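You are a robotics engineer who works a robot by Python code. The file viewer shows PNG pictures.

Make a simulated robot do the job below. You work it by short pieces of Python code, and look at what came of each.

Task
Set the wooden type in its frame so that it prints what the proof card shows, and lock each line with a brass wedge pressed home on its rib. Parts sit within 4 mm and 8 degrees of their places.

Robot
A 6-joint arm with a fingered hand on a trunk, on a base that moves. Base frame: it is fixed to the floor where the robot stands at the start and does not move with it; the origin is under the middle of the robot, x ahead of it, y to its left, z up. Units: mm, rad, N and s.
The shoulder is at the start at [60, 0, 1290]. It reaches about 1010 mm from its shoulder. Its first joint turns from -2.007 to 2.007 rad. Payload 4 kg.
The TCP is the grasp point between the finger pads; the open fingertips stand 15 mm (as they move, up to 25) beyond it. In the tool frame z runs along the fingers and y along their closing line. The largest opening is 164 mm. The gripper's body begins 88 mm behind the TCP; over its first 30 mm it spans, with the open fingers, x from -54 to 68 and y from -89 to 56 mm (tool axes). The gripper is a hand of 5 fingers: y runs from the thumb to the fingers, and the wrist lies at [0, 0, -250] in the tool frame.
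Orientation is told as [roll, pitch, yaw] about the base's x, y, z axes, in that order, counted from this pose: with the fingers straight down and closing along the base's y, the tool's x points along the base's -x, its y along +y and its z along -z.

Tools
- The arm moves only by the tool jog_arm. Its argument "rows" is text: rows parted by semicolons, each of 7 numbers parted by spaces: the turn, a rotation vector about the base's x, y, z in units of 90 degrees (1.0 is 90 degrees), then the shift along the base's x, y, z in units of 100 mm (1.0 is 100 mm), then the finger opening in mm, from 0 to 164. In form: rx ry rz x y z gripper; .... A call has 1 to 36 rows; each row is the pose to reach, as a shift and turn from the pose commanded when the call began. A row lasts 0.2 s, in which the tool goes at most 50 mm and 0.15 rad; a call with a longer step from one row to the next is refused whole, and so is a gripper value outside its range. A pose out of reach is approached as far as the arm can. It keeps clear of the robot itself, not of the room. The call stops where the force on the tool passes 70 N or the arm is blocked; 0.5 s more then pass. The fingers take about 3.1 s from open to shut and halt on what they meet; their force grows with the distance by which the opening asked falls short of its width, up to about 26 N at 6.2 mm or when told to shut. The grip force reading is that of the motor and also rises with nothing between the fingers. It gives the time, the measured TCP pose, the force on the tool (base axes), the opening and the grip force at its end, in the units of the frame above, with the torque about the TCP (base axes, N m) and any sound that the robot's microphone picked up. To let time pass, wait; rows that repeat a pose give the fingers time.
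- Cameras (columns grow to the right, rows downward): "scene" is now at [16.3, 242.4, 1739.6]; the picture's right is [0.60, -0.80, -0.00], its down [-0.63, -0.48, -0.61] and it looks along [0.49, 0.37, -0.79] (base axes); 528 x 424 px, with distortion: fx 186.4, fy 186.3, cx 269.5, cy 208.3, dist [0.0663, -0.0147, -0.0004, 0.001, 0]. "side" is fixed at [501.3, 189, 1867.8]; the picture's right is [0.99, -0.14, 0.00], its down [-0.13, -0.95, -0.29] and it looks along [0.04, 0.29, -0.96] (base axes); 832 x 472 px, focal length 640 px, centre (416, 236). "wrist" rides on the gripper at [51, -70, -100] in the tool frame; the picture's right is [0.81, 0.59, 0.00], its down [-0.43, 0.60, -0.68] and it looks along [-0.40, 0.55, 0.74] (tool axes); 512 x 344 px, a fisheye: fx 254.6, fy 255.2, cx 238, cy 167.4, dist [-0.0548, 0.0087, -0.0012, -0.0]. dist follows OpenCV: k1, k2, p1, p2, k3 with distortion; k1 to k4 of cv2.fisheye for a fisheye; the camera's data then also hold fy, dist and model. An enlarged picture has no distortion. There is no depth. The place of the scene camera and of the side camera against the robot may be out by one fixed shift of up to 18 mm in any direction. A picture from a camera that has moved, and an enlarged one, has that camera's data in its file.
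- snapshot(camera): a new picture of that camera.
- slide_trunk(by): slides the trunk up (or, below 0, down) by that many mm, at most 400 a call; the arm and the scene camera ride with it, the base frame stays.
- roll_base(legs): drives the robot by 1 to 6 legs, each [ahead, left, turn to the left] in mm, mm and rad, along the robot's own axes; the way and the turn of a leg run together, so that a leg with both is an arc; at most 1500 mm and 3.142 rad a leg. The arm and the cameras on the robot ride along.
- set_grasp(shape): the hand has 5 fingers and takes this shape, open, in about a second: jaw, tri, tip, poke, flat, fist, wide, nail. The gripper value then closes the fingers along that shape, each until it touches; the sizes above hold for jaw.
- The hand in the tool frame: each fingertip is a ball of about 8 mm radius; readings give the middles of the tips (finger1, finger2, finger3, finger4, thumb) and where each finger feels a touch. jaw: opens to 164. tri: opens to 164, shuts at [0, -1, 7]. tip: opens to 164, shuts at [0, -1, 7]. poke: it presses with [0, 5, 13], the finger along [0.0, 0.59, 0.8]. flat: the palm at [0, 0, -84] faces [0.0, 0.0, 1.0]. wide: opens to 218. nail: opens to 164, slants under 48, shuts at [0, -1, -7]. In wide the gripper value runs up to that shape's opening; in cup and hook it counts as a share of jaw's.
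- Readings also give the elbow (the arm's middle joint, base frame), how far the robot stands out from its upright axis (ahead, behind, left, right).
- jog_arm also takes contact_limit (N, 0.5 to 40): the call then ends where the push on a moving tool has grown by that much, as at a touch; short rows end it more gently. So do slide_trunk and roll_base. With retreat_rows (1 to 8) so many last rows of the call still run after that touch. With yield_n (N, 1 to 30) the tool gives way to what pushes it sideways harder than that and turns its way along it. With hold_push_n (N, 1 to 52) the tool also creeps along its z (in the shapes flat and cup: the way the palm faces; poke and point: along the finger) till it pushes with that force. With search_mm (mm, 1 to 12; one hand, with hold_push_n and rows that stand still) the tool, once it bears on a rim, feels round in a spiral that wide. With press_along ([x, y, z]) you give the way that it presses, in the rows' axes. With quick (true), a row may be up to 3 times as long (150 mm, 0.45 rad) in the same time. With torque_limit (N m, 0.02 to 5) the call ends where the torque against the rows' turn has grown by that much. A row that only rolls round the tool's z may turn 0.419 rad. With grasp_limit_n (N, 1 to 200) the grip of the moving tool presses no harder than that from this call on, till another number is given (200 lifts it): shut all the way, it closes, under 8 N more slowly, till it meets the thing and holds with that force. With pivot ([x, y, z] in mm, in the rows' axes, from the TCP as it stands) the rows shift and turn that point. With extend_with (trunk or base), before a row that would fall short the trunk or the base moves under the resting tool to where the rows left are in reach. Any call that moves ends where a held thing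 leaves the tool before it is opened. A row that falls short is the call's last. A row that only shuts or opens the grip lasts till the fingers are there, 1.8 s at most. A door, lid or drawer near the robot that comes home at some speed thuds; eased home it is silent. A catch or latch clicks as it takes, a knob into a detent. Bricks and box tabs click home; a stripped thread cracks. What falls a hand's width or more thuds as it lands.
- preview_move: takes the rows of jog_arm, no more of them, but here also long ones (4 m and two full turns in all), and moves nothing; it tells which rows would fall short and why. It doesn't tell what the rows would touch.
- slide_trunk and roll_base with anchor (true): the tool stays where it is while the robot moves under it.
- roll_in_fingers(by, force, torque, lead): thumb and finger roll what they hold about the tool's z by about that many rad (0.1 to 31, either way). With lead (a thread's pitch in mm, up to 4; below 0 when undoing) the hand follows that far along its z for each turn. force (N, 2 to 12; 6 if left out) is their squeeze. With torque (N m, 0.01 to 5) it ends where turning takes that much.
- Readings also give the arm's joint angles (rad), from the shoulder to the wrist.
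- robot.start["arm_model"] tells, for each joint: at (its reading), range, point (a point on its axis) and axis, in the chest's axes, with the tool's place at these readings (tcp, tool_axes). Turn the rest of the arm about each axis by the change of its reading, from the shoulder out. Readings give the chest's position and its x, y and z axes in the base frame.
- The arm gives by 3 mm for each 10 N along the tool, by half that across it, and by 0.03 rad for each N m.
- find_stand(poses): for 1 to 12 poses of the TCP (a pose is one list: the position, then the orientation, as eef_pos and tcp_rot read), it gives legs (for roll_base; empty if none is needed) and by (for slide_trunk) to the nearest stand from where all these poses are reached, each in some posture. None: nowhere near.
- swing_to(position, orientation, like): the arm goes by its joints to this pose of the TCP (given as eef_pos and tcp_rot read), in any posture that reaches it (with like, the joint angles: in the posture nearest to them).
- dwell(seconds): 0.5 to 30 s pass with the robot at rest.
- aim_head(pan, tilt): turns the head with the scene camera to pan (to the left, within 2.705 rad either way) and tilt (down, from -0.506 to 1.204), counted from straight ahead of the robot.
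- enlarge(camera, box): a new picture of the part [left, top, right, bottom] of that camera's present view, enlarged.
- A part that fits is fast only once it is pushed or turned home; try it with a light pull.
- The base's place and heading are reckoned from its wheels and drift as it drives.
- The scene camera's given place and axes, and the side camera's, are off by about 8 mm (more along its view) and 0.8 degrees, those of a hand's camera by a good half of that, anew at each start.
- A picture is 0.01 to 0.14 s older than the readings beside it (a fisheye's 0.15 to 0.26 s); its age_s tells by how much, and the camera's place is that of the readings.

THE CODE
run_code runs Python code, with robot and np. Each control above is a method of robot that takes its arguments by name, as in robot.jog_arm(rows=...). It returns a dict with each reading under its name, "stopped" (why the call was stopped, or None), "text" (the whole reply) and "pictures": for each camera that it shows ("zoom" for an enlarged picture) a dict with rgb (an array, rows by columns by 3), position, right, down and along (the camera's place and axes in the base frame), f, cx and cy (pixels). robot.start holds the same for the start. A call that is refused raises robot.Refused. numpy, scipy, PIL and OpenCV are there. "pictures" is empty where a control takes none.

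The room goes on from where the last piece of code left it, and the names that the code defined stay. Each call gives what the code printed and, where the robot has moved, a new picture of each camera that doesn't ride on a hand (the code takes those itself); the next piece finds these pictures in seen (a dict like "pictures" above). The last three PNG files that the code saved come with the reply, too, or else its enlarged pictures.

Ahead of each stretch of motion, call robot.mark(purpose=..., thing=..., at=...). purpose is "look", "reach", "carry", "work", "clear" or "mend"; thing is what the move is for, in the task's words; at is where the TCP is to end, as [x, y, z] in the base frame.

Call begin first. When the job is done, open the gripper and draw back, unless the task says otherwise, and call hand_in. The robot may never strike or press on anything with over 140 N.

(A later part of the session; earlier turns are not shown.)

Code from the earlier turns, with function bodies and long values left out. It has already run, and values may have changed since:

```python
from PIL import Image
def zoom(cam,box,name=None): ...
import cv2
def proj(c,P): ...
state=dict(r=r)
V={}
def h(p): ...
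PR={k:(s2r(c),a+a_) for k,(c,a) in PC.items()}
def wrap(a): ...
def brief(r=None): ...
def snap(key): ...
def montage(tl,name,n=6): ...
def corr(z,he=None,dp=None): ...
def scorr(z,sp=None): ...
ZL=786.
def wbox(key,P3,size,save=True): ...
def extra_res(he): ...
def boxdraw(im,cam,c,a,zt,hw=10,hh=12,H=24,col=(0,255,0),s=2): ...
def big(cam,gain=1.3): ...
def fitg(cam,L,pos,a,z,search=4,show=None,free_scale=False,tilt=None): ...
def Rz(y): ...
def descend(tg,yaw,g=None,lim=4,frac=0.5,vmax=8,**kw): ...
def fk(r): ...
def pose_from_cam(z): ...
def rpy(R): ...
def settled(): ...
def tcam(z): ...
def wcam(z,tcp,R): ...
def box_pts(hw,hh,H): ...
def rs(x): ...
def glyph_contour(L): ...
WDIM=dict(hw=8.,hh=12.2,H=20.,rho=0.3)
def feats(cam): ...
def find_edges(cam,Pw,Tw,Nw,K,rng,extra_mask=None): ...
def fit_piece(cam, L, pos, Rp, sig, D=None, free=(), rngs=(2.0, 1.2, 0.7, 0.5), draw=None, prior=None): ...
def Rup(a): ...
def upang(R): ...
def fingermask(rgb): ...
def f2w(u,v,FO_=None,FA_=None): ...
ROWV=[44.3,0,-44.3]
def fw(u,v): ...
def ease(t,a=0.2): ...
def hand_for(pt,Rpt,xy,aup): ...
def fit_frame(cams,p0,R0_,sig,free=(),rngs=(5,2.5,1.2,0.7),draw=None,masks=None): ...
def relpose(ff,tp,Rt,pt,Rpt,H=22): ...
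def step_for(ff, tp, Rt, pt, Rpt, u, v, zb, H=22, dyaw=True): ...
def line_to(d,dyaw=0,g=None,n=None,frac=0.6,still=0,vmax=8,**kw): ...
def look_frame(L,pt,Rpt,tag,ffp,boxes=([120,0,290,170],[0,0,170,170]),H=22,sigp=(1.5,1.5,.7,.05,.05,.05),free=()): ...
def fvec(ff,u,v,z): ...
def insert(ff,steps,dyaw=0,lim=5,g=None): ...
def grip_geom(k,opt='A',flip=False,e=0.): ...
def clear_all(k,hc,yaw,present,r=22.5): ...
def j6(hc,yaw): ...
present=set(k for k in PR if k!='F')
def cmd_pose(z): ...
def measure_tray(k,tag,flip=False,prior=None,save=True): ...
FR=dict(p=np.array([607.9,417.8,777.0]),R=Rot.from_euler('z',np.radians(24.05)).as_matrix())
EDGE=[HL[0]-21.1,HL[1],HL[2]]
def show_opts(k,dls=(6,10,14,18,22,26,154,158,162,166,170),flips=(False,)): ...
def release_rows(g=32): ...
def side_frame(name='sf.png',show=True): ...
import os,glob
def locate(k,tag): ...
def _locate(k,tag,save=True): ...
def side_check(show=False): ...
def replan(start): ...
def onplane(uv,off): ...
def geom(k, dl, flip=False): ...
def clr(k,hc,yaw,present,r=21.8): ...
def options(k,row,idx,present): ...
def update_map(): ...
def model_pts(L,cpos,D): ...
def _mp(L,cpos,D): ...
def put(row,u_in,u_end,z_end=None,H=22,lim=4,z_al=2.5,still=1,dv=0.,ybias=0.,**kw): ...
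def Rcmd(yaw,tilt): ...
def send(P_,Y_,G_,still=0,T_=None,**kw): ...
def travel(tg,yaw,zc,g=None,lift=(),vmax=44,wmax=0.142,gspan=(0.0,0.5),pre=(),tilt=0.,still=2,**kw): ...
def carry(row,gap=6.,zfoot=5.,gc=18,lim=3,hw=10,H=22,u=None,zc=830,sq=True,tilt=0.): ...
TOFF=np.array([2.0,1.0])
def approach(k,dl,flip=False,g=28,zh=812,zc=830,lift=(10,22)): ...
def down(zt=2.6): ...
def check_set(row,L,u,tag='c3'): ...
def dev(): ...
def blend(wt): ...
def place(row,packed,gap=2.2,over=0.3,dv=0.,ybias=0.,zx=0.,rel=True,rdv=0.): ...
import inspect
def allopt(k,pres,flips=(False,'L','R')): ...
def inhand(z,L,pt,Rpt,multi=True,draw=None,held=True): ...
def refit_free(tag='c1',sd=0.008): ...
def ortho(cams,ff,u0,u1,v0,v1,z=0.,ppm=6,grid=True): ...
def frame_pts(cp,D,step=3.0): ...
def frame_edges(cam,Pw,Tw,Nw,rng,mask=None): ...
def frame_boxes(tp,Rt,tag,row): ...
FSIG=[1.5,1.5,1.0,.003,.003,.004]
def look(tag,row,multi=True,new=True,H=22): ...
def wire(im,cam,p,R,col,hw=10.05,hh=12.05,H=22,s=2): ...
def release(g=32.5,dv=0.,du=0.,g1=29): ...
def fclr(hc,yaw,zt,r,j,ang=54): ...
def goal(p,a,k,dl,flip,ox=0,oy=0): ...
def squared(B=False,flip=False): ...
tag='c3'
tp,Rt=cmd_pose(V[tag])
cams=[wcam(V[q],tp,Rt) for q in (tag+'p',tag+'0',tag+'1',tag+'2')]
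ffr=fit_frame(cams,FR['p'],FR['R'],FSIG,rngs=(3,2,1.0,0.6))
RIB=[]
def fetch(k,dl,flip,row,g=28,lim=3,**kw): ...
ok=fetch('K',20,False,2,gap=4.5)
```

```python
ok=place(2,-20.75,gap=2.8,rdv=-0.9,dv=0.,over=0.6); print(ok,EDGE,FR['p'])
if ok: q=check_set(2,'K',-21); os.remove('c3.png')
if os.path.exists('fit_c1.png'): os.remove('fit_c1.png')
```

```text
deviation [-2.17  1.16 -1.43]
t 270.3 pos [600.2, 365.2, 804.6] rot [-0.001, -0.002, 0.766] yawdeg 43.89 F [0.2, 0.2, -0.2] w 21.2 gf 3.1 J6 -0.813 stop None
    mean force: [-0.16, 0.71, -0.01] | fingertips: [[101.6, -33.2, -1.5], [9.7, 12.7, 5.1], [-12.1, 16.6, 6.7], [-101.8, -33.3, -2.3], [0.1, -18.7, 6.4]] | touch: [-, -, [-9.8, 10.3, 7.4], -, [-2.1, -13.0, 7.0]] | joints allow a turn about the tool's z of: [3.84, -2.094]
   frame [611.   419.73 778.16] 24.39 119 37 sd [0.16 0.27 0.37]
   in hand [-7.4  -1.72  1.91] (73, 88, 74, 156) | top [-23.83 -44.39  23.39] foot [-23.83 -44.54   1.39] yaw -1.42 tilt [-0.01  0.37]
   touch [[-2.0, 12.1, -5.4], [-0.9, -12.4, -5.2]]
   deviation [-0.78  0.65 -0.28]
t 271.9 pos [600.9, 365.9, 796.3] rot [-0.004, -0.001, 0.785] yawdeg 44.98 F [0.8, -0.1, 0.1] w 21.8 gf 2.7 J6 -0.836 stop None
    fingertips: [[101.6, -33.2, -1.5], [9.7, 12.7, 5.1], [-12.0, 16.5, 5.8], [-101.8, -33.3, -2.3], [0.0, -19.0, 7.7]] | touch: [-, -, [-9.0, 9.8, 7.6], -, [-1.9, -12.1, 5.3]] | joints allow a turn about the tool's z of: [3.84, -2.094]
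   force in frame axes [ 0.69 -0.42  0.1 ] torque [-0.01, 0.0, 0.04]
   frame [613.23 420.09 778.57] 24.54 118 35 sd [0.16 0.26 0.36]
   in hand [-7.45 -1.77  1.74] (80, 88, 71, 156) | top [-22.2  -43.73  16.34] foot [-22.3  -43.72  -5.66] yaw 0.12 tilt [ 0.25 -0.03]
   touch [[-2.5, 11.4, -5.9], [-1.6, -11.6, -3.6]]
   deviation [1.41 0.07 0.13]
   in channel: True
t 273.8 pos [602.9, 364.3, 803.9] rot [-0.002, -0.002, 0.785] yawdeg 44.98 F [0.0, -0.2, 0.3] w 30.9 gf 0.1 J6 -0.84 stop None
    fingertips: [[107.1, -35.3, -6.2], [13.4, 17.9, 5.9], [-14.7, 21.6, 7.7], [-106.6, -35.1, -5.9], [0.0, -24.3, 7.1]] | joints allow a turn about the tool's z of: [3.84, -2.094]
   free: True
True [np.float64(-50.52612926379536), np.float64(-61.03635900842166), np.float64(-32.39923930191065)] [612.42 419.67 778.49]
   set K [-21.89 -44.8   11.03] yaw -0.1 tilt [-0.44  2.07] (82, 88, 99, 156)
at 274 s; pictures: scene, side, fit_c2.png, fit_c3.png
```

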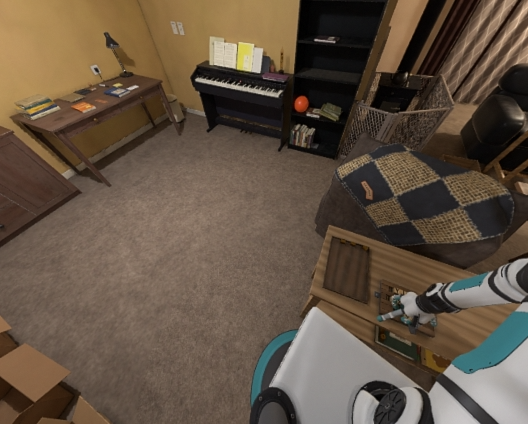

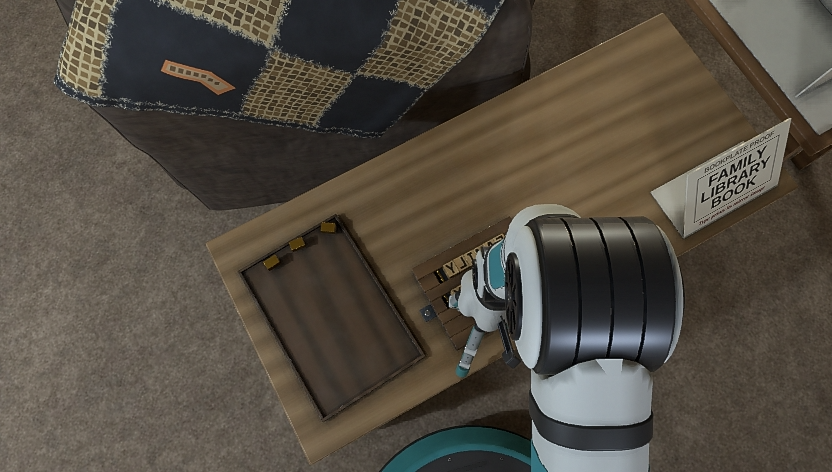

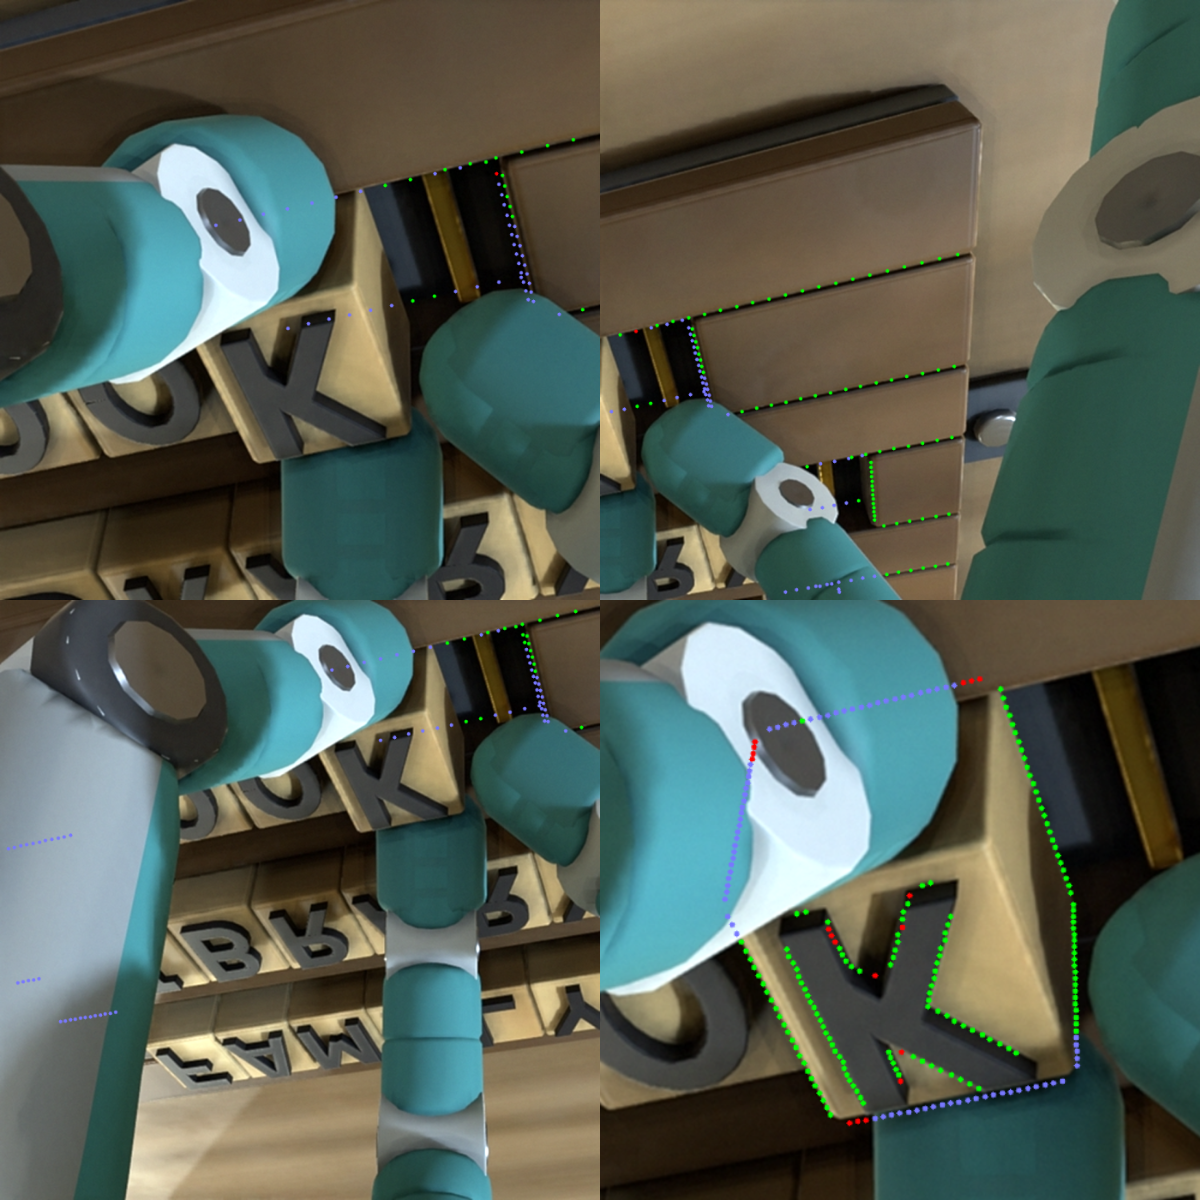

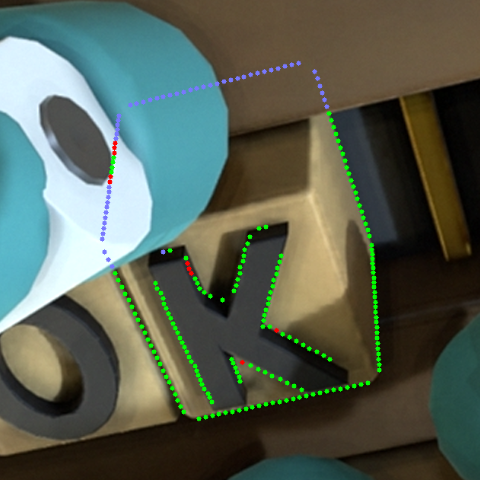

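```python
ims=[]; WS={}
for k in ('W1','W2','W3'):
    c0=scorr(seen['side']); uv=proj(c0,[*PR[k][0],778])[0]; z=zoom('side',[int(uv[0]-35),int(uv[1]-20),int(uv[0]+35),int(uv[1]+20)]); WS[k]=scorr(z)
    ims.append(cv2.resize(np.clip(z['rgb'][:,180:652].astype(float)**0.7*7,0,255).astype(np.uint8),(500,500)))
for k in ('W1','W2','W3'):
    uv=proj(seen['scene'],[*PR[k][0],778])[0]; z=zoom('scene',[int(uv[0]-15),int(uv[1]-12),int(uv[0]+15),int(uv[1]+12)])
    ims.append(cv2.resize(np.clip(z['rgb'].astype(float)**0.7*7,0,255).astype(np.uint8),(500,500)))
montage(ims,'t.png',3)
print(WDIM, [k for k in V if 'W' in k])
for k in ('W1','W2','W3'):
  for flip in (False,True):
    hc,yaw=geom(k,19,flip); print(k,flip,round(np.degrees(j6(hc,yaw))),clr(k,hc,yaw,present))
```

```text
{'hw': 8.0, 'hh': 12.2, 'H': 20.0, 'rho': 0.3} []
W1 False -107 [(6.9, 'W2'), (53.3, 'W2'), (48.9, 'W2'), (91.0, 'W2'), (76.9, 'W2')]
W1 True 73 [(53.2, 'W2'), (6.0, 'W2'), (22.9, 'W2'), (98.5, 'W2'), (125.1, 'W2')]
W2 False -103 [(12.8, 'W3'), (8.0, 'W1'), (17.6, 'W1'), (93.6, 'W3'), (75.0, 'W3')]
W2 True 77 [(7.0, 'W1'), (13.5, 'W3'), (31.4, 'W3'), (85.2, 'W1'), (87.6, 'W1')]
W3 False -80 [(60.5, 'W2'), (21.7, 'W2'), (14.6, 'W2'), (121.9, 'W2'), (109.0, 'W2')]
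W3 True 100 [(17.4, 'W2'), (59.4, 'W2'), (64.5, 'W2'), (69.5, 'W2'), (105.5, 'W2')]
at 274 s; pictures: t.png
```

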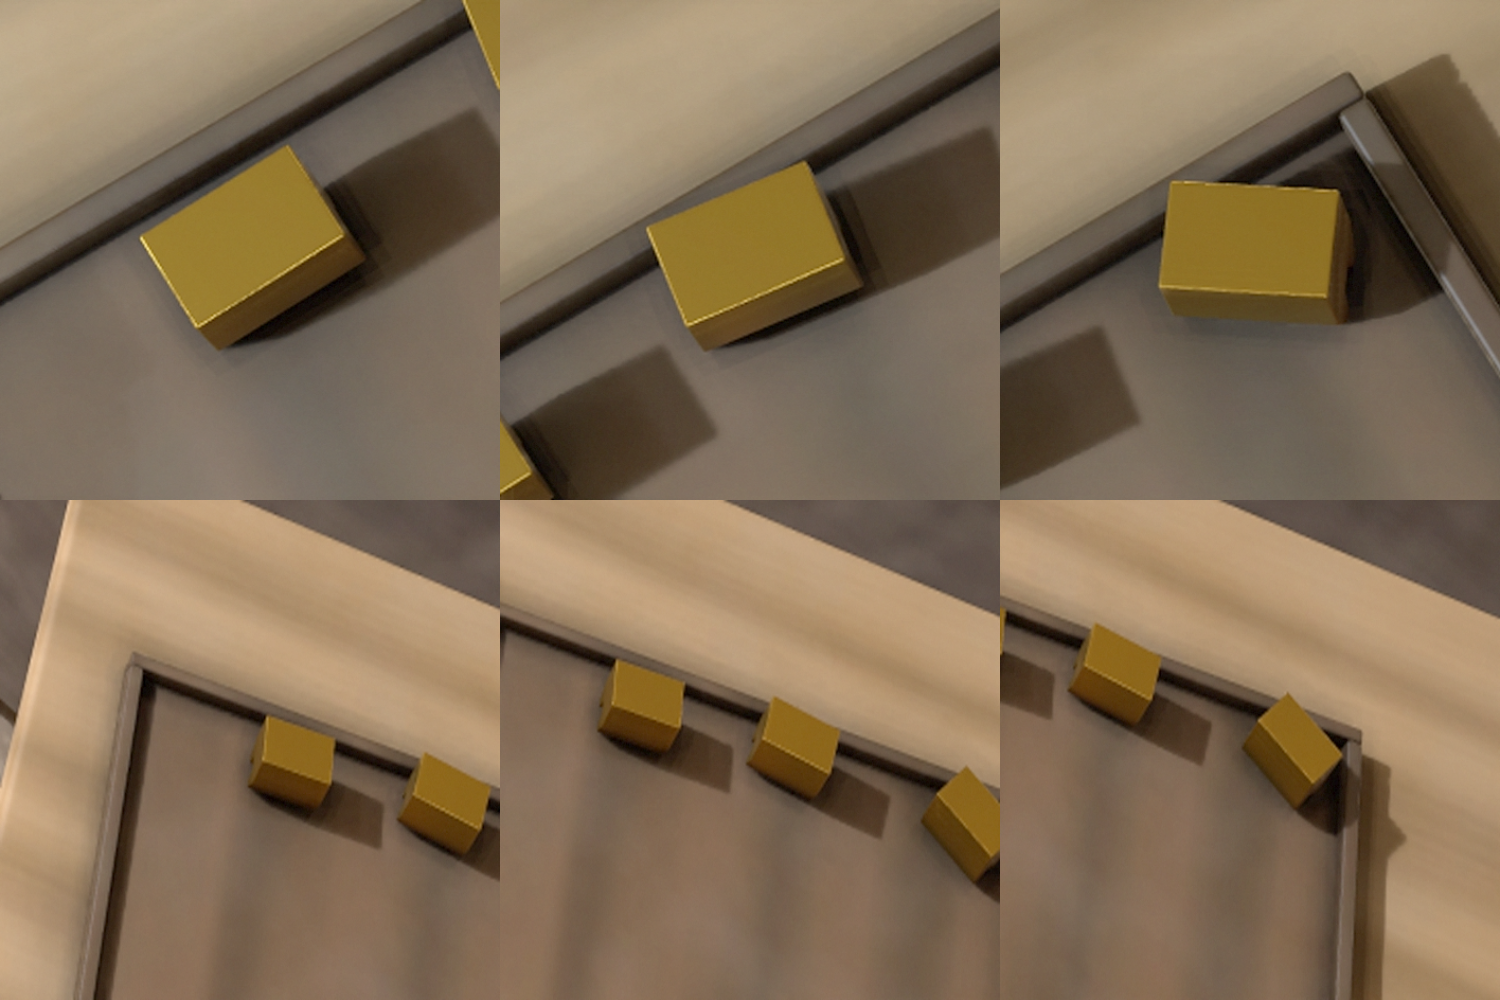

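```python
res=[]
for key,z in V.items():
    if key[0] in 'hg' and z['rgb'].shape[:2]==(344,512) and 'tcp' in z:
        c=corr(z)
        for k in ('W1','W2','W3'):
            P=np.array([*(PR[k][0]+TOFF),775]); d=P-c['position']; uv=proj(c,P)[0]
            if d@c['along']>40 and 30<uv[0]<480 and 30<uv[1]<315: res.append((np.linalg.norm(d),key,k,uv))
res.sort(key=lambda x:x[0]); ims=[]
for d,key,k,uv in res[:15]:
    print(round(d),key,k,uv); s=8; im=cv2.warpAffine(V[key]['rgb'],np.array([[s*d/200,0,180-uv[0]*s*d/200],[0,s*d/200,180-uv[1]*s*d/200]])*1.0,(360,360),flags=cv2.INTER_CUBIC)
    ims.append(np.clip(im.astype(float)**0.7*7,0,255).astype(np.uint8))
montage(ims,'t.png',5)
```

```text
149 gA1 W3 [74.98 76.49]
154 gM W2 [76.82 99.23]
157 gO1 W1 [ 84.74 116.65]
170 hA1 W3 [95.04 59.54]
172 hO1 W1 [99.61 90.44]
173 hM W2 [94.75 84.45]
176 gI1 W2 [294.33 192.38]
178 gA1 W2 [ 95.1  162.08]
181 gI1 W3 [206.06 204.42]
183 gI1 W1 [367.24 172.25]
189 gM W1 [ 73.92 164.12]
190 gL1 W3 [135.48 199.48]
192 hI1 W2 [285.53 171.7 ]
196 hA1 W2 [107.84 138.52]
197 gB1 W2 [477.8   67.34]
at 274 s; pictures: t.png
```

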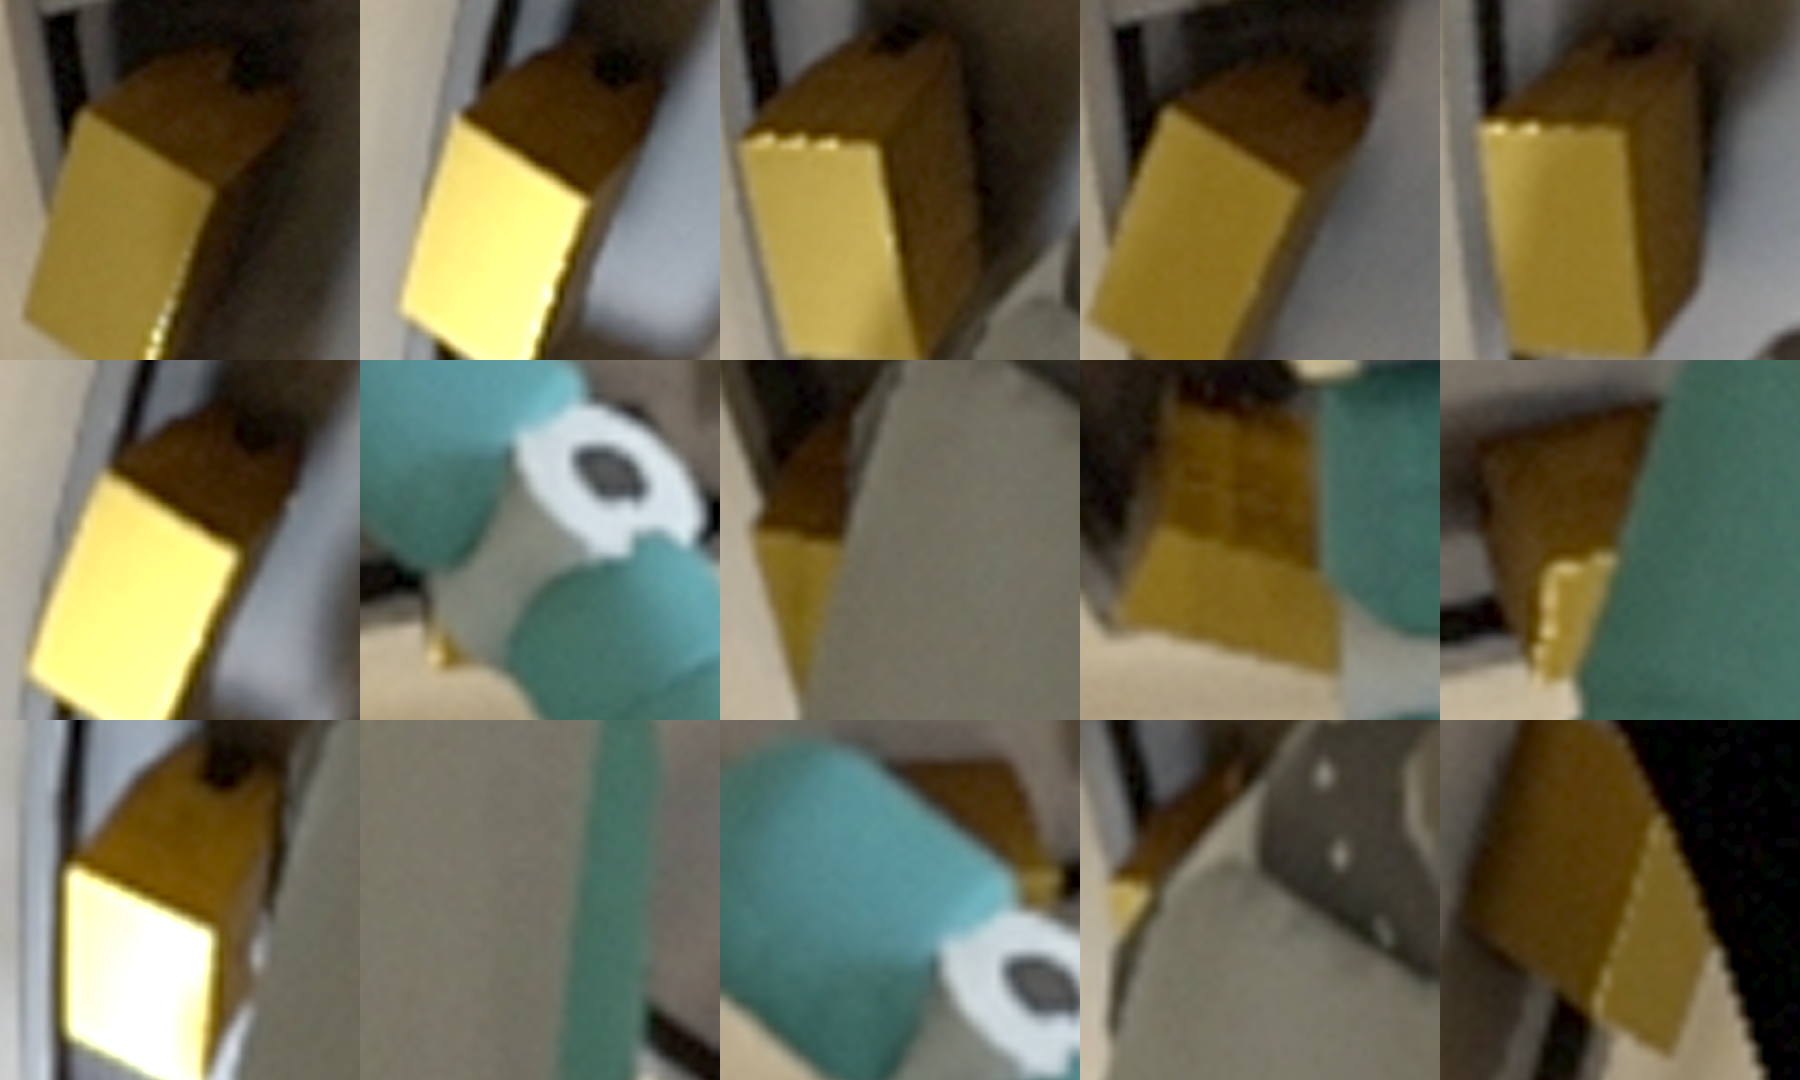

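```python
_mp0=_mp
WDIM=dict(hw=7.9,hh=12.05,H=20.,z1=12.,cl=1.5,cr=1.5,gx=0.,gw=2.,gh=3.5,rho=0.)
def _mp(L,cpos,D):
    if L!='W': return _mp0(L,cpos,D)
    hw,hh,H,z1=D['hw'],D['hh'],D['H'],D['z1']
    Q=np.array([[-hw,0],[hw,0],[hw,-z1],[hw-D['cr'],-H],[-hw+D['cl'],-H],[-hw,-z1]]); n=len(Q); Pn=[];Tn=[];Nn=[];K=[]; cen=np.array([0,0,-H/2])
    FN=[]; 
    for i in range(n):
        d=Q[(i+1)%n]-Q[i]; nn=np.array([-d[1],0,d[0]]); FN.append(nn/np.linalg.norm(nn))
    vis=[(cpos-[Q[i][0],0,Q[i][1]])@FN[i]>0 for i in range(n)]
    def add(a,b,k,m,out):
        t=(b-a)/np.linalg.norm(b-a)
        for s in (np.arange(m)+1)/(m+1):
            p=a+(b-a)*s; nn=np.cross(t,p-cpos); nn/=np.linalg.norm(nn); nn*=np.sign(nn@out); Pn.append(p);Tn.append(t);Nn.append(nn);K.append(k)
    for i in range(n):
        a,b=vis[i-1],vis[i]
        if (a or b) and not(a and b and i in (2,5)): add(np.array([Q[i][0],-hh,Q[i][1]]),np.array([Q[i][0],hh,Q[i][1]]),2 if a and b else 1,22,FN[i-1]+FN[i])
    for s in (1,-1):
        ev=s*cpos[1]>hh; E=lambda q:np.array([q[0],s*hh,q[1]]); g0,g1=D['gx']-D['gw'],D['gx']+D['gw']
        for i in range(n):
            if not(ev or vis[i]): continue
            out=FN[i]+[0,s,0]; k=2 if ev and vis[i] else 1
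            if i==3:
                add(E(Q[3]),E([g1,-H]),k,4,out); add(E([g0,-H]),E(Q[4]),k,4,out)
                add(E([g1,-H]),E([g1,-H+D['gh']]),2,3,np.array([-1.,0,0])); add(E([g0,-H]),E([g0,-H+D['gh']]),2,3,np.array([1.,0,0])); add(E([g0,-H+D['gh']]),E([g1,-H+D['gh']]),2,4,np.array([0,s,-1.]))
            else: add(E(Q[i]),E(Q[(i+1)%n]),k,[15,10,8,0,8,10][i],out)
    return np.array(Pn),np.array(Tn),np.array(Nn),np.array(K)
def virt(z,P,size=60,res=400):
    # pinhole view of a stored fisheye picture, aimed at P
    c=corr(z); al=P-c['position']; d=np.linalg.norm(al); al/=d; ri=np.cross(c['down'],al); ri/=np.linalg.norm(ri); dn=np.cross(al,ri); f=res*d/size
    X,Y=np.meshgrid(np.arange(res)-res/2,np.arange(res)-res/2); Pw=c['position']+(al+X[...,None]*ri/f+Y[...,None]*dn/f).reshape(-1,3)*d
    uv=proj(c,Pw).reshape(res,res,2).astype(np.float32)
    return dict(rgb=np.clip(cv2.remap(z['rgb'],uv[...,0],uv[...,1],cv2.INTER_CUBIC).astype(float)**0.75*5,0,255).astype(np.uint8),position=c['position'],right=ri,down=dn,along=al,f=f,cx=res/2,cy=res/2)
tl=[]
for key,k in (('gA1','W3'),('gM','W2'),('gO1','W1'),('hA1','W3'),('hO1','W1'),('hM','W2')):
    P=np.array([*(PR[k][0]+TOFF*0.5),784.]); cam=virt(V[key],P-[0,0,8]); best=None
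    for off in ([0,0,0],[2,0,0],[-2,0,0],[0,2,0],[0,-2,0],[0,0,2],[0,0,-2]):
        f=fit_piece(cam,'W',P+off,Rup(PR[k][1]),[3,3,2,.003,.003,.02],rngs=(3,2,1.2))
        if best is None or f['inl'][2]>best['inl'][2]: best=f
    f=fit_piece(cam,'W',best['p'],best['R'],[2,2,2,.003,.003,.02],free=('H','cl','cr','gx','gh','gw','z1'),rngs=(2,1.5,1.2,1.0),draw=tl)
    print(key,k,f['p'],f['inl'],{a:round(float(b),1) for a,b in f['D'].items()})
montage(tl,'t.png',3)
```

```text
gA1 W3 [346.34 536.55 789.89] (0, 0, 106, 168) {'hw': 7.9, 'hh': 12.1, 'H': 19.9, 'z1': 7.0, 'cl': 1.5, 'cr': 0.5, 'gx': -0.7, 'gw': 0.9, 'gh': 2.9, 'rho': 0.0}
gM W2 [290.28 510.51 787.4 ] (0, 0, 116, 168) {'hw': 7.9, 'hh': 12.1, 'H': 19.7, 'z1': 9.0, 'cl': 2.5, 'cr': 3.2, 'gx': -1.2, 'gw': 1.5, 'gh': 4.7, 'rho': 0.0}
gO1 W1 [248.51 481.75 792.03] (0, 0, 122, 168) {'hw': 7.9, 'hh': 12.1, 'H': 17.0, 'z1': 7.2, 'cl': 1.0, 'cr': 3.7, 'gx': -0.1, 'gw': 2.3, 'gh': 2.8, 'rho': 0.0}
hA1 W3 [345.76 536.96 791.52] (0, 0, 112, 168) {'hw': 7.9, 'hh': 12.1, 'H': 20.2, 'z1': 10.9, 'cl': 2.3, 'cr': 1.4, 'gx': 0.2, 'gw': 1.2, 'gh': 6.4, 'rho': 0.0}
hO1 W1 [242.87 482.74 784.96] (0, 0, 84, 168) {'hw': 7.9, 'hh': 12.1, 'H': 20.5, 'z1': 9.8, 'cl': 2.0, 'cr': 0.6, 'gx': -0.2, 'gw': 2.1, 'gh': 6.0, 'rho': 0.0}
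hM W2 [291.74 510.4  790.26] (0, 0, 116, 168) {'hw': 7.9, 'hh': 12.1, 'H': 20.2, 'z1': 4.6, 'cl': 2.7, 'cr': 2.9, 'gx': -1.0, 'gw': 1.1, 'gh': 1.3, 'rho': 0.0}
at 274 s; pictures: t.png
```

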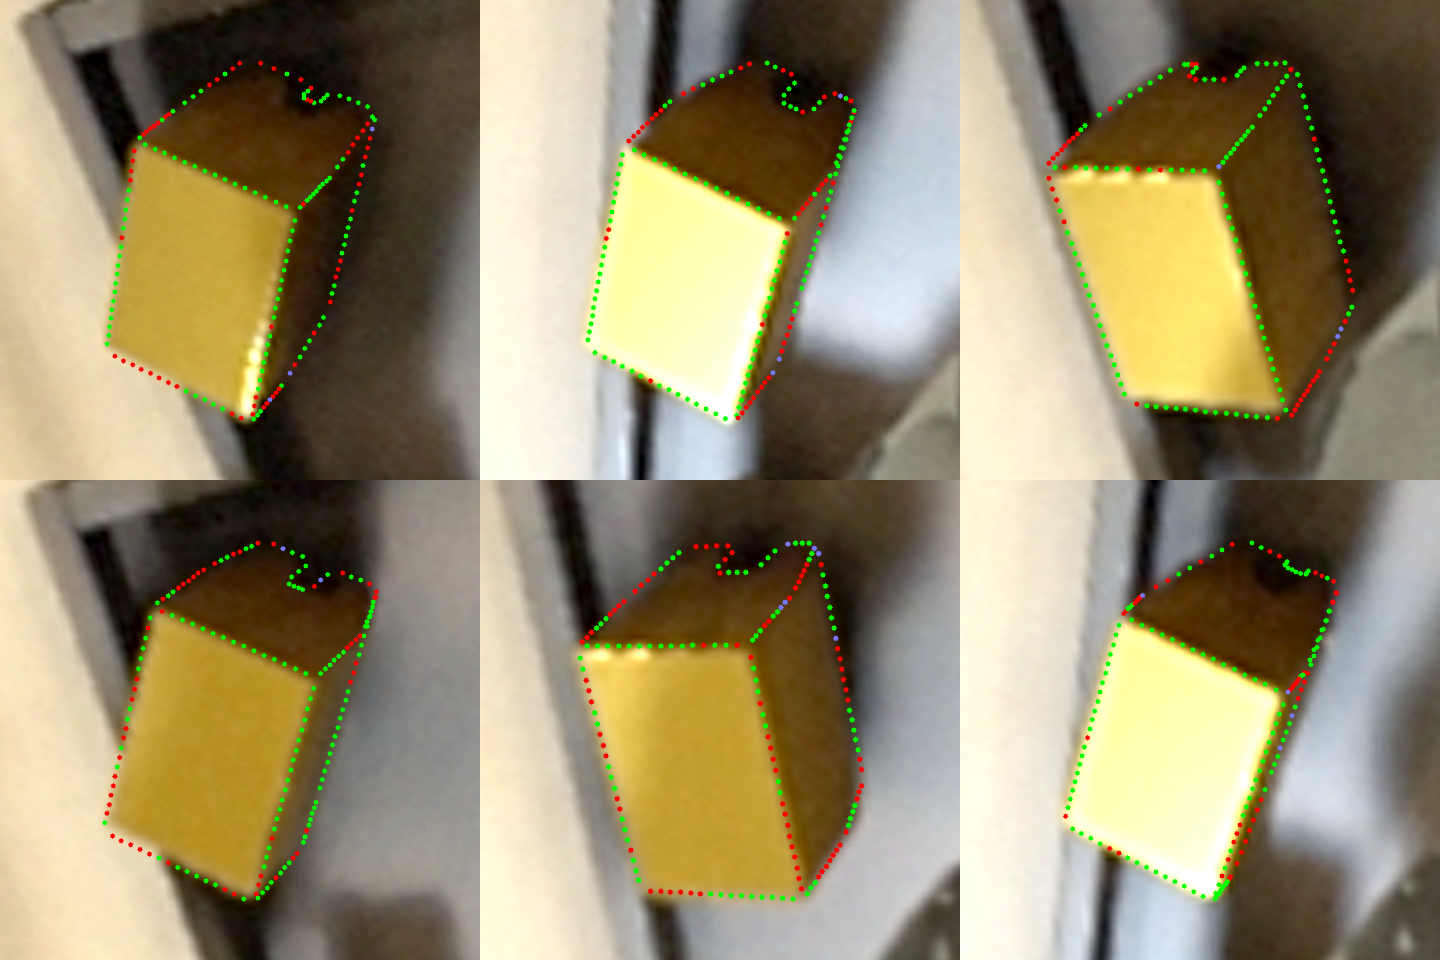

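```python
k='W3'; hc,yaw=geom(k,19,False); hc=hc+TOFF
robot.mark(purpose='reach',thing='brass wedge',at=[*hc,788.])
brief(travel([*hc,811],yaw,830,g=29,lift=(10,22),gspan=(0.1,0.15))); state['pick']=(k,19,False)
snap('hW3'); state['snap']='hW3'; tp,Rt=cmd_pose(V['hW3']); ims=[]; WC={}
for j in ('W3','W2','W1'):
    z=wbox('hW3'+j,np.array([*(PR[j][0]+TOFF),776]),84 if j=='W3' else 60,False); WC[j]=wcam(z,tp,Rt); ims.append(np.clip(cv2.resize(z['rgb'],(640,640),interpolation=cv2.INTER_CUBIC).astype(float)**0.7*7,0,255).astype(np.uint8))
montage(ims,'t.png',3); state['sidecam']=side_frame()
```

```text
rows 12 turn 56 J6 -1.39
t 277.5 pos [345.2, 529.9, 811.9] rot [-0.002, 0.003, 1.771] yawdeg 101.47 F [0.1, 0.2, 0.2] w 28.3 gf 0.1 J6 -1.4 stop None
    mean force: [0.02, 0.16, -0.01] | fingertips: [[108.7, -36.1, -7.0], [13.6, 19.0, 6.8], [-12.6, 17.6, 6.9], [-112.7, -37.5, -11.4], [-0.2, -23.2, 7.0]] | joints allow a turn about the tool's z of: [4.363, -1.571]
at 278 s; pictures: scene, side, hW3.png, t.png, sf.png
```

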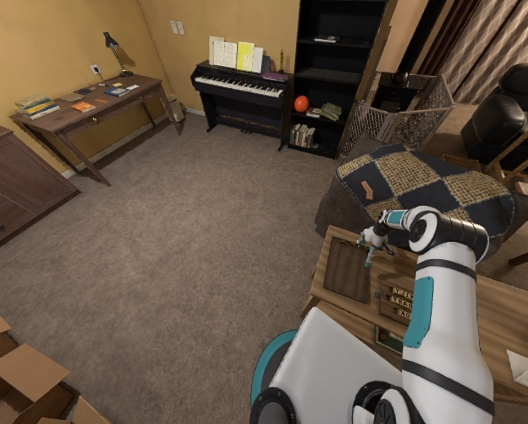

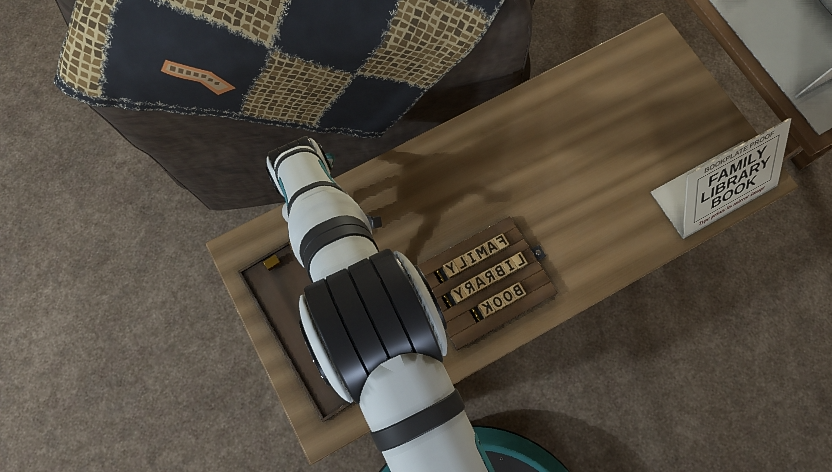

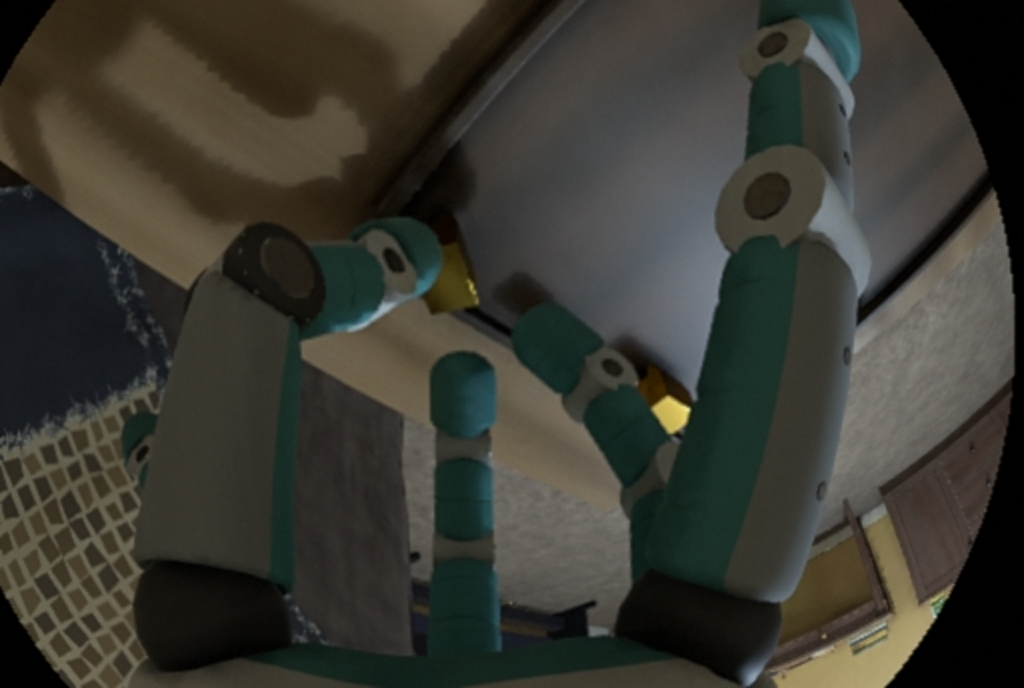

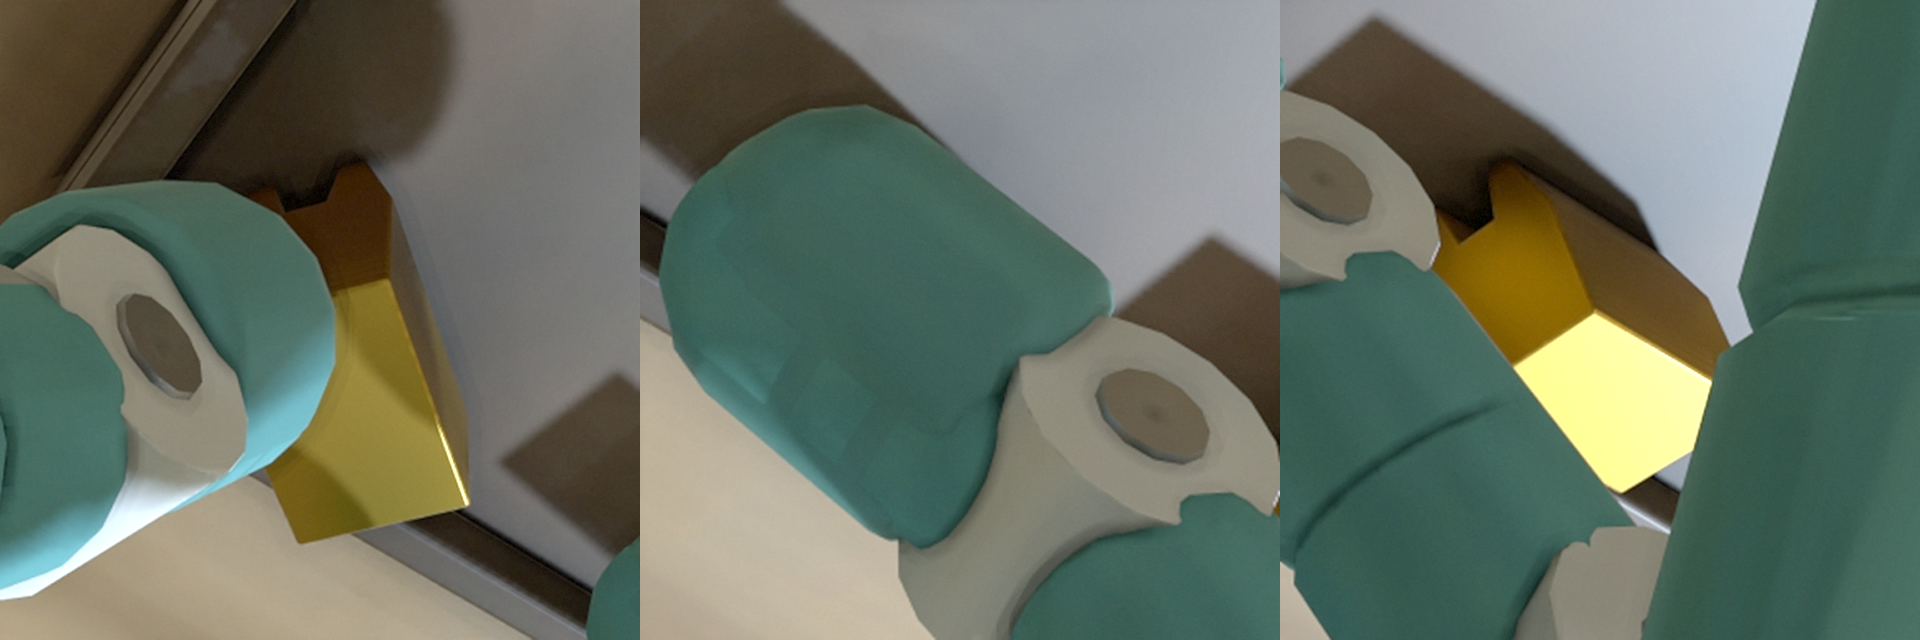

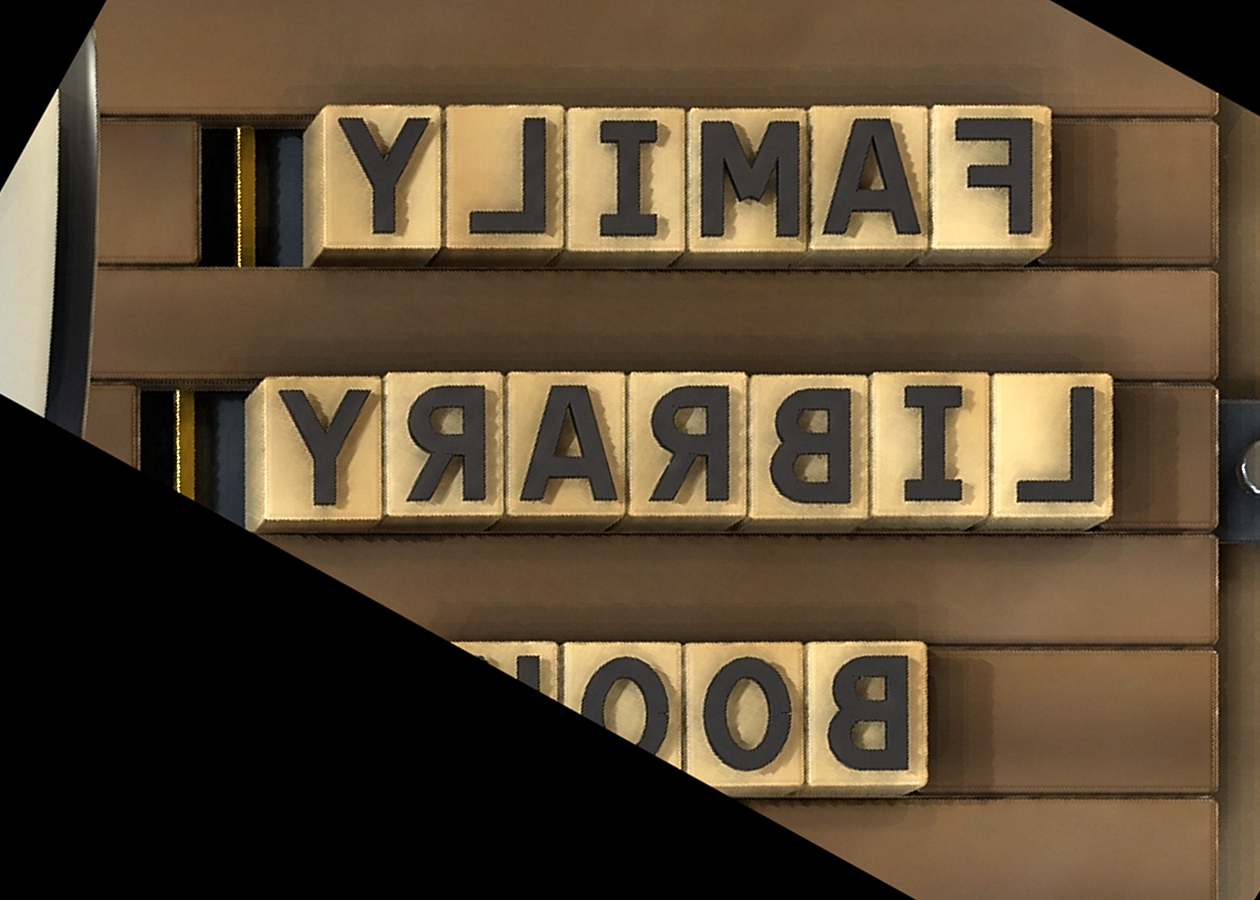

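```python
src=inspect.getsource(_mp).replace("add(E([g1,-H]),E([g1,-H+D['gh']]),2,3,np.array([-1.,0,0])); add(E([g0,-H]),E([g0,-H+D['gh']]),2,3,np.array([1.,0,0])); add(E([g0,-H+D['gh']]),E([g1,-H+D['gh']]),2,4,np.array([0,s,-1.]))",
 "t0,t1=D['gx']-D['gt'],D['gx']+D['gt']; add(E([g1,-H]),E([t1,-H+D['gh']]),2,5,np.array([-1.,0,0])); add(E([g0,-H]),E([t0,-H+D['gh']]),2,5,np.array([1.,0,0])); add(E([t0,-H+D['gh']]),E([t1,-H+D['gh']]),2,6,np.array([0,s,-1.]))"); exec(src)
WDIM=dict(hw=7.9,hh=12.05,H=21.,z1=15.,cl=2.,cr=2.,gx=0.,gw=3.3,gt=2.0,gh=4.5,rho=0.)
tl=[]; WF={}
for k in ('W3','W1'):
    cam=WC[k]; P=np.array([*(PR[k][0]+TOFF),785.]); best=None
    for off in [[a,b,0] for a in (-2,0,2,4) for b in (-2,0,2)]:
        f=fit_piece(cam,'W',P+off,Rup(PR[k][1]),[3,3,1,.003,.003,.03],rngs=(3,2,1.2))
        if best is None or f['inl'][2]>best['inl'][2]: best=f
    f=best
    for it in range(2): f=fit_piece(cam,'W',f['p'],f['R'],[2,2,1,.003,.003,.02],D=f['D'],free=('H','cl','gh','gw','gt','z1','gx'),rngs=(1.5,1.0,0.7,0.5),draw=tl if it else None)
    print(k,f['p'],f['p']-P,np.degrees(wrap(upang(f['R'])-PR[k][1])),f['inl'],{a:round(float(b),1) for a,b in f['D'].items()}); WF[k]=f
for k in ('W1','W2','W3'):
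    f=fit_piece(WS[k],'W',[*PR[k][0],ZL-2.5],Rup(PR[k][1]),[2,2,.01,.001,.001,.05],free=('hw','hh'),draw=tl); print(k,f['p'],np.degrees(upang(f['R'])),f['inl'],f['D']['hw'],f['D']['hh'])
montage(tl,'t.png',3)
```

```text
W3 [348.25 538.45 785.04] [1.62 0.22 0.04] -1.2979326836697822 (0, 0, 120, 166) {'hw': 7.9, 'hh': 12.1, 'H': 20.4, 'z1': 13.5, 'cl': 2.6, 'cr': 2.0, 'gx': -0.0, 'gw': 3.1, 'gt': 1.8, 'gh': 5.3, 'rho': 0.0}
W1 [244.99 483.17 783.95] [ 0.17  1.2  -1.05] -0.6766616627991097 (0, 0, 99, 174) {'hw': 7.9, 'hh': 12.1, 'H': 21.0, 'z1': 14.0, 'cl': 2.2, 'cr': 2.0, 'gx': 0.7, 'gw': 3.7, 'gt': 2.7, 'gh': 5.2, 'rho': 0.0}
W1 [242.56 481.87 784.52] -150.65795745496015 (0, 0, 135, 174) 7.902617470190536 12.15938034236263
W2 [287.65 511.85 784.52] -160.64778933711926 (0, 0, 136, 174) 7.91555464084524 12.153896235746872
W3 [344.   537.75 784.52] 171.54837905969003 (0, 0, 139, 166) 7.90940624235415 12.10982910593291
at 278 s; pictures: t.png
```

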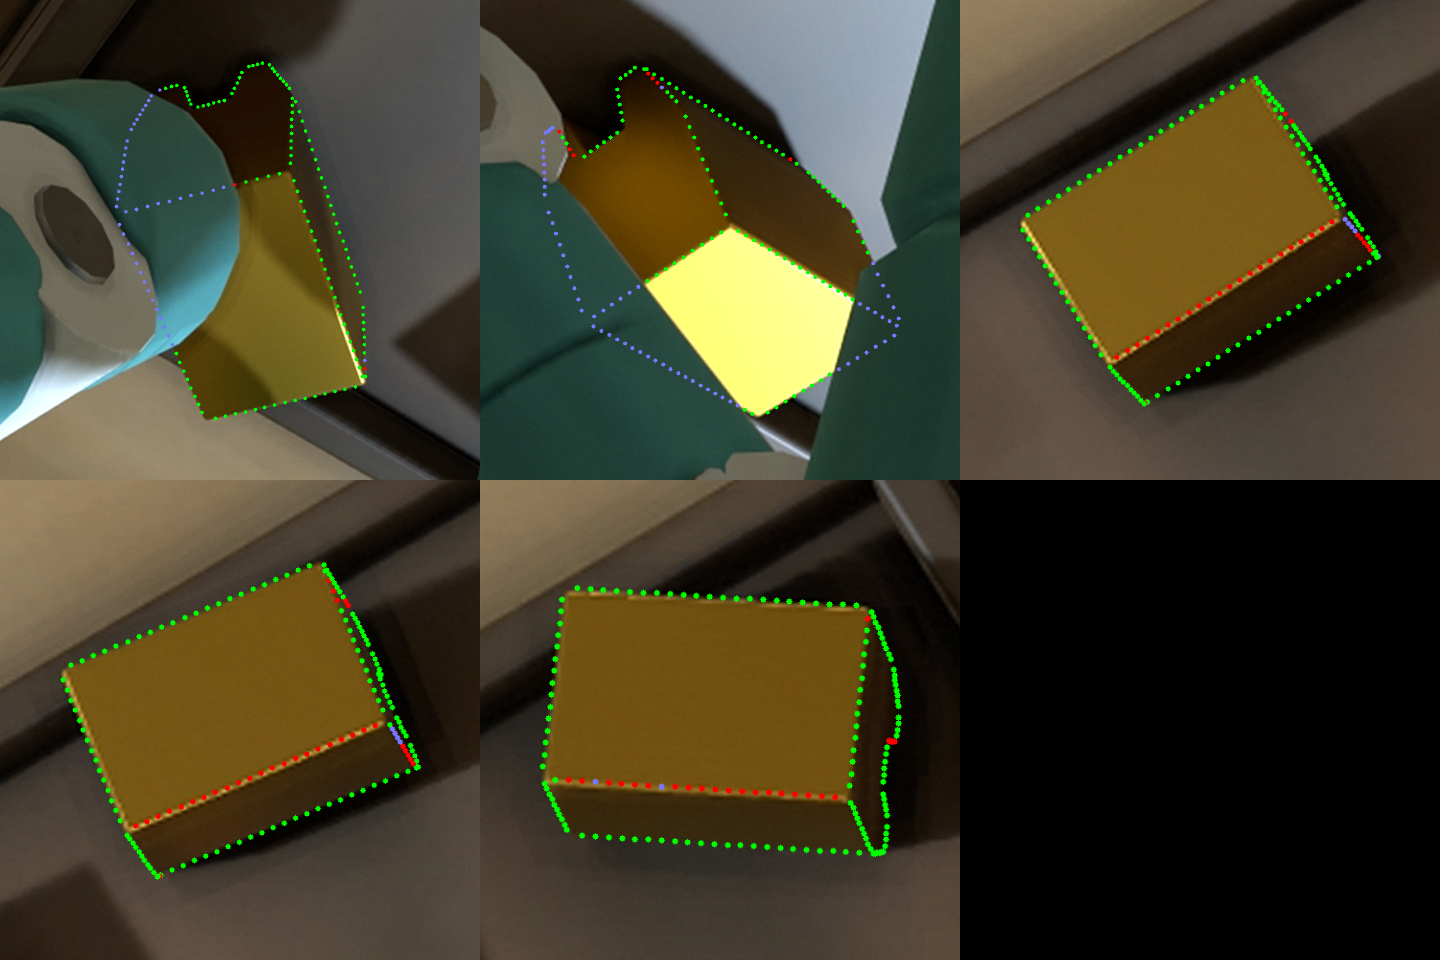

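```python
WDIM=dict(hw=7.95,hh=12.05,H=20.5,z1=13.6,cl=2.5,cr=2.5,gx=0.,gw=3.15,gt=1.85,gh=5.2,rho=0.)
cam=WC['W3']; print(cam['rgb'].shape)
f=fit_piece(cam,'W',WF['W3']['p']+1.3*np.array([-0.55,0.1,-1]),WF['W3']['R'],[2,2,.8,.003,.003,.02],rngs=(1.5,1.0,0.7,0.5)); print(f['p'],f['inl'],f['sd'][:3]); WF['W3']=f
def ray(c,u,v): d=c['along']+c['right']*(u-c['cx'])/c['f']+c['down']*(v-c['cy'])/c['f']; return d/np.linalg.norm(d)
def onz(c,u,v,z): d=ray(c,u,v); return c['position']+d*(z-c['position'][2])/d[2]
zf=f['p'][2]-20.5; s=cam['rgb'].shape[0]/640
a,b=onz(cam,470*s,510*s,zf),onz(cam,595*s,590*s,zf); t=(b-a)/np.linalg.norm(b-a); n=np.array([-t[1],t[0],0]); print('wall dir',np.degrees(np.arctan2(t[1],t[0])))
for uv in ((450,521),(590,611)):
    d=ray(cam,uv[0]*s,uv[1]*s); p=cam['position']+d*((a-cam['position'])@n)/(d@n); print('wall height',p[2]-zf)
# ribs
ims=[]
for r_,(c,ff_) in enumerate(RIB):
    u=(-60.4,-70.6,-40.1)[r_]; im=ortho([c],ff_,u-14,u+14,ROWV[r_]-16,ROWV[r_]+16,z=-5.5,ppm=18,grid=False); im=np.clip(im.astype(float)**0.8*3.5,0,255).astype(np.uint8)
    for du in range(-12,13): cv2.line(im,(int((du+14)*18),0),(int((du+14)*18),24 if du==0 else 8),(255,255,0),1)
    cv2.line(im,(0,int((16-12.45)*18)),(30,int((16-12.45)*18)),(255,0,0),1); print(r_,'cam',(c['position']-ff_['p'])@ff_['R']); ims.append(im)
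Image.fromarray(np.hstack(ims)).save('t.png')
```

```text
(512, 512, 3)
[347.86 538.7  784.41] (0, 0, 122, 166) [0.22 0.11 0.36]
wall dir -154.1183645878711
wall height 3.8800052029022254
wall height 4.1191902046967925
0 cam [-85.24 -90.49 121.3 ]
1 cam [-85.24 -90.49 121.3 ]
2 cam [-85.24 -90.49 121.3 ]
at 278 s; pictures: t.png
```

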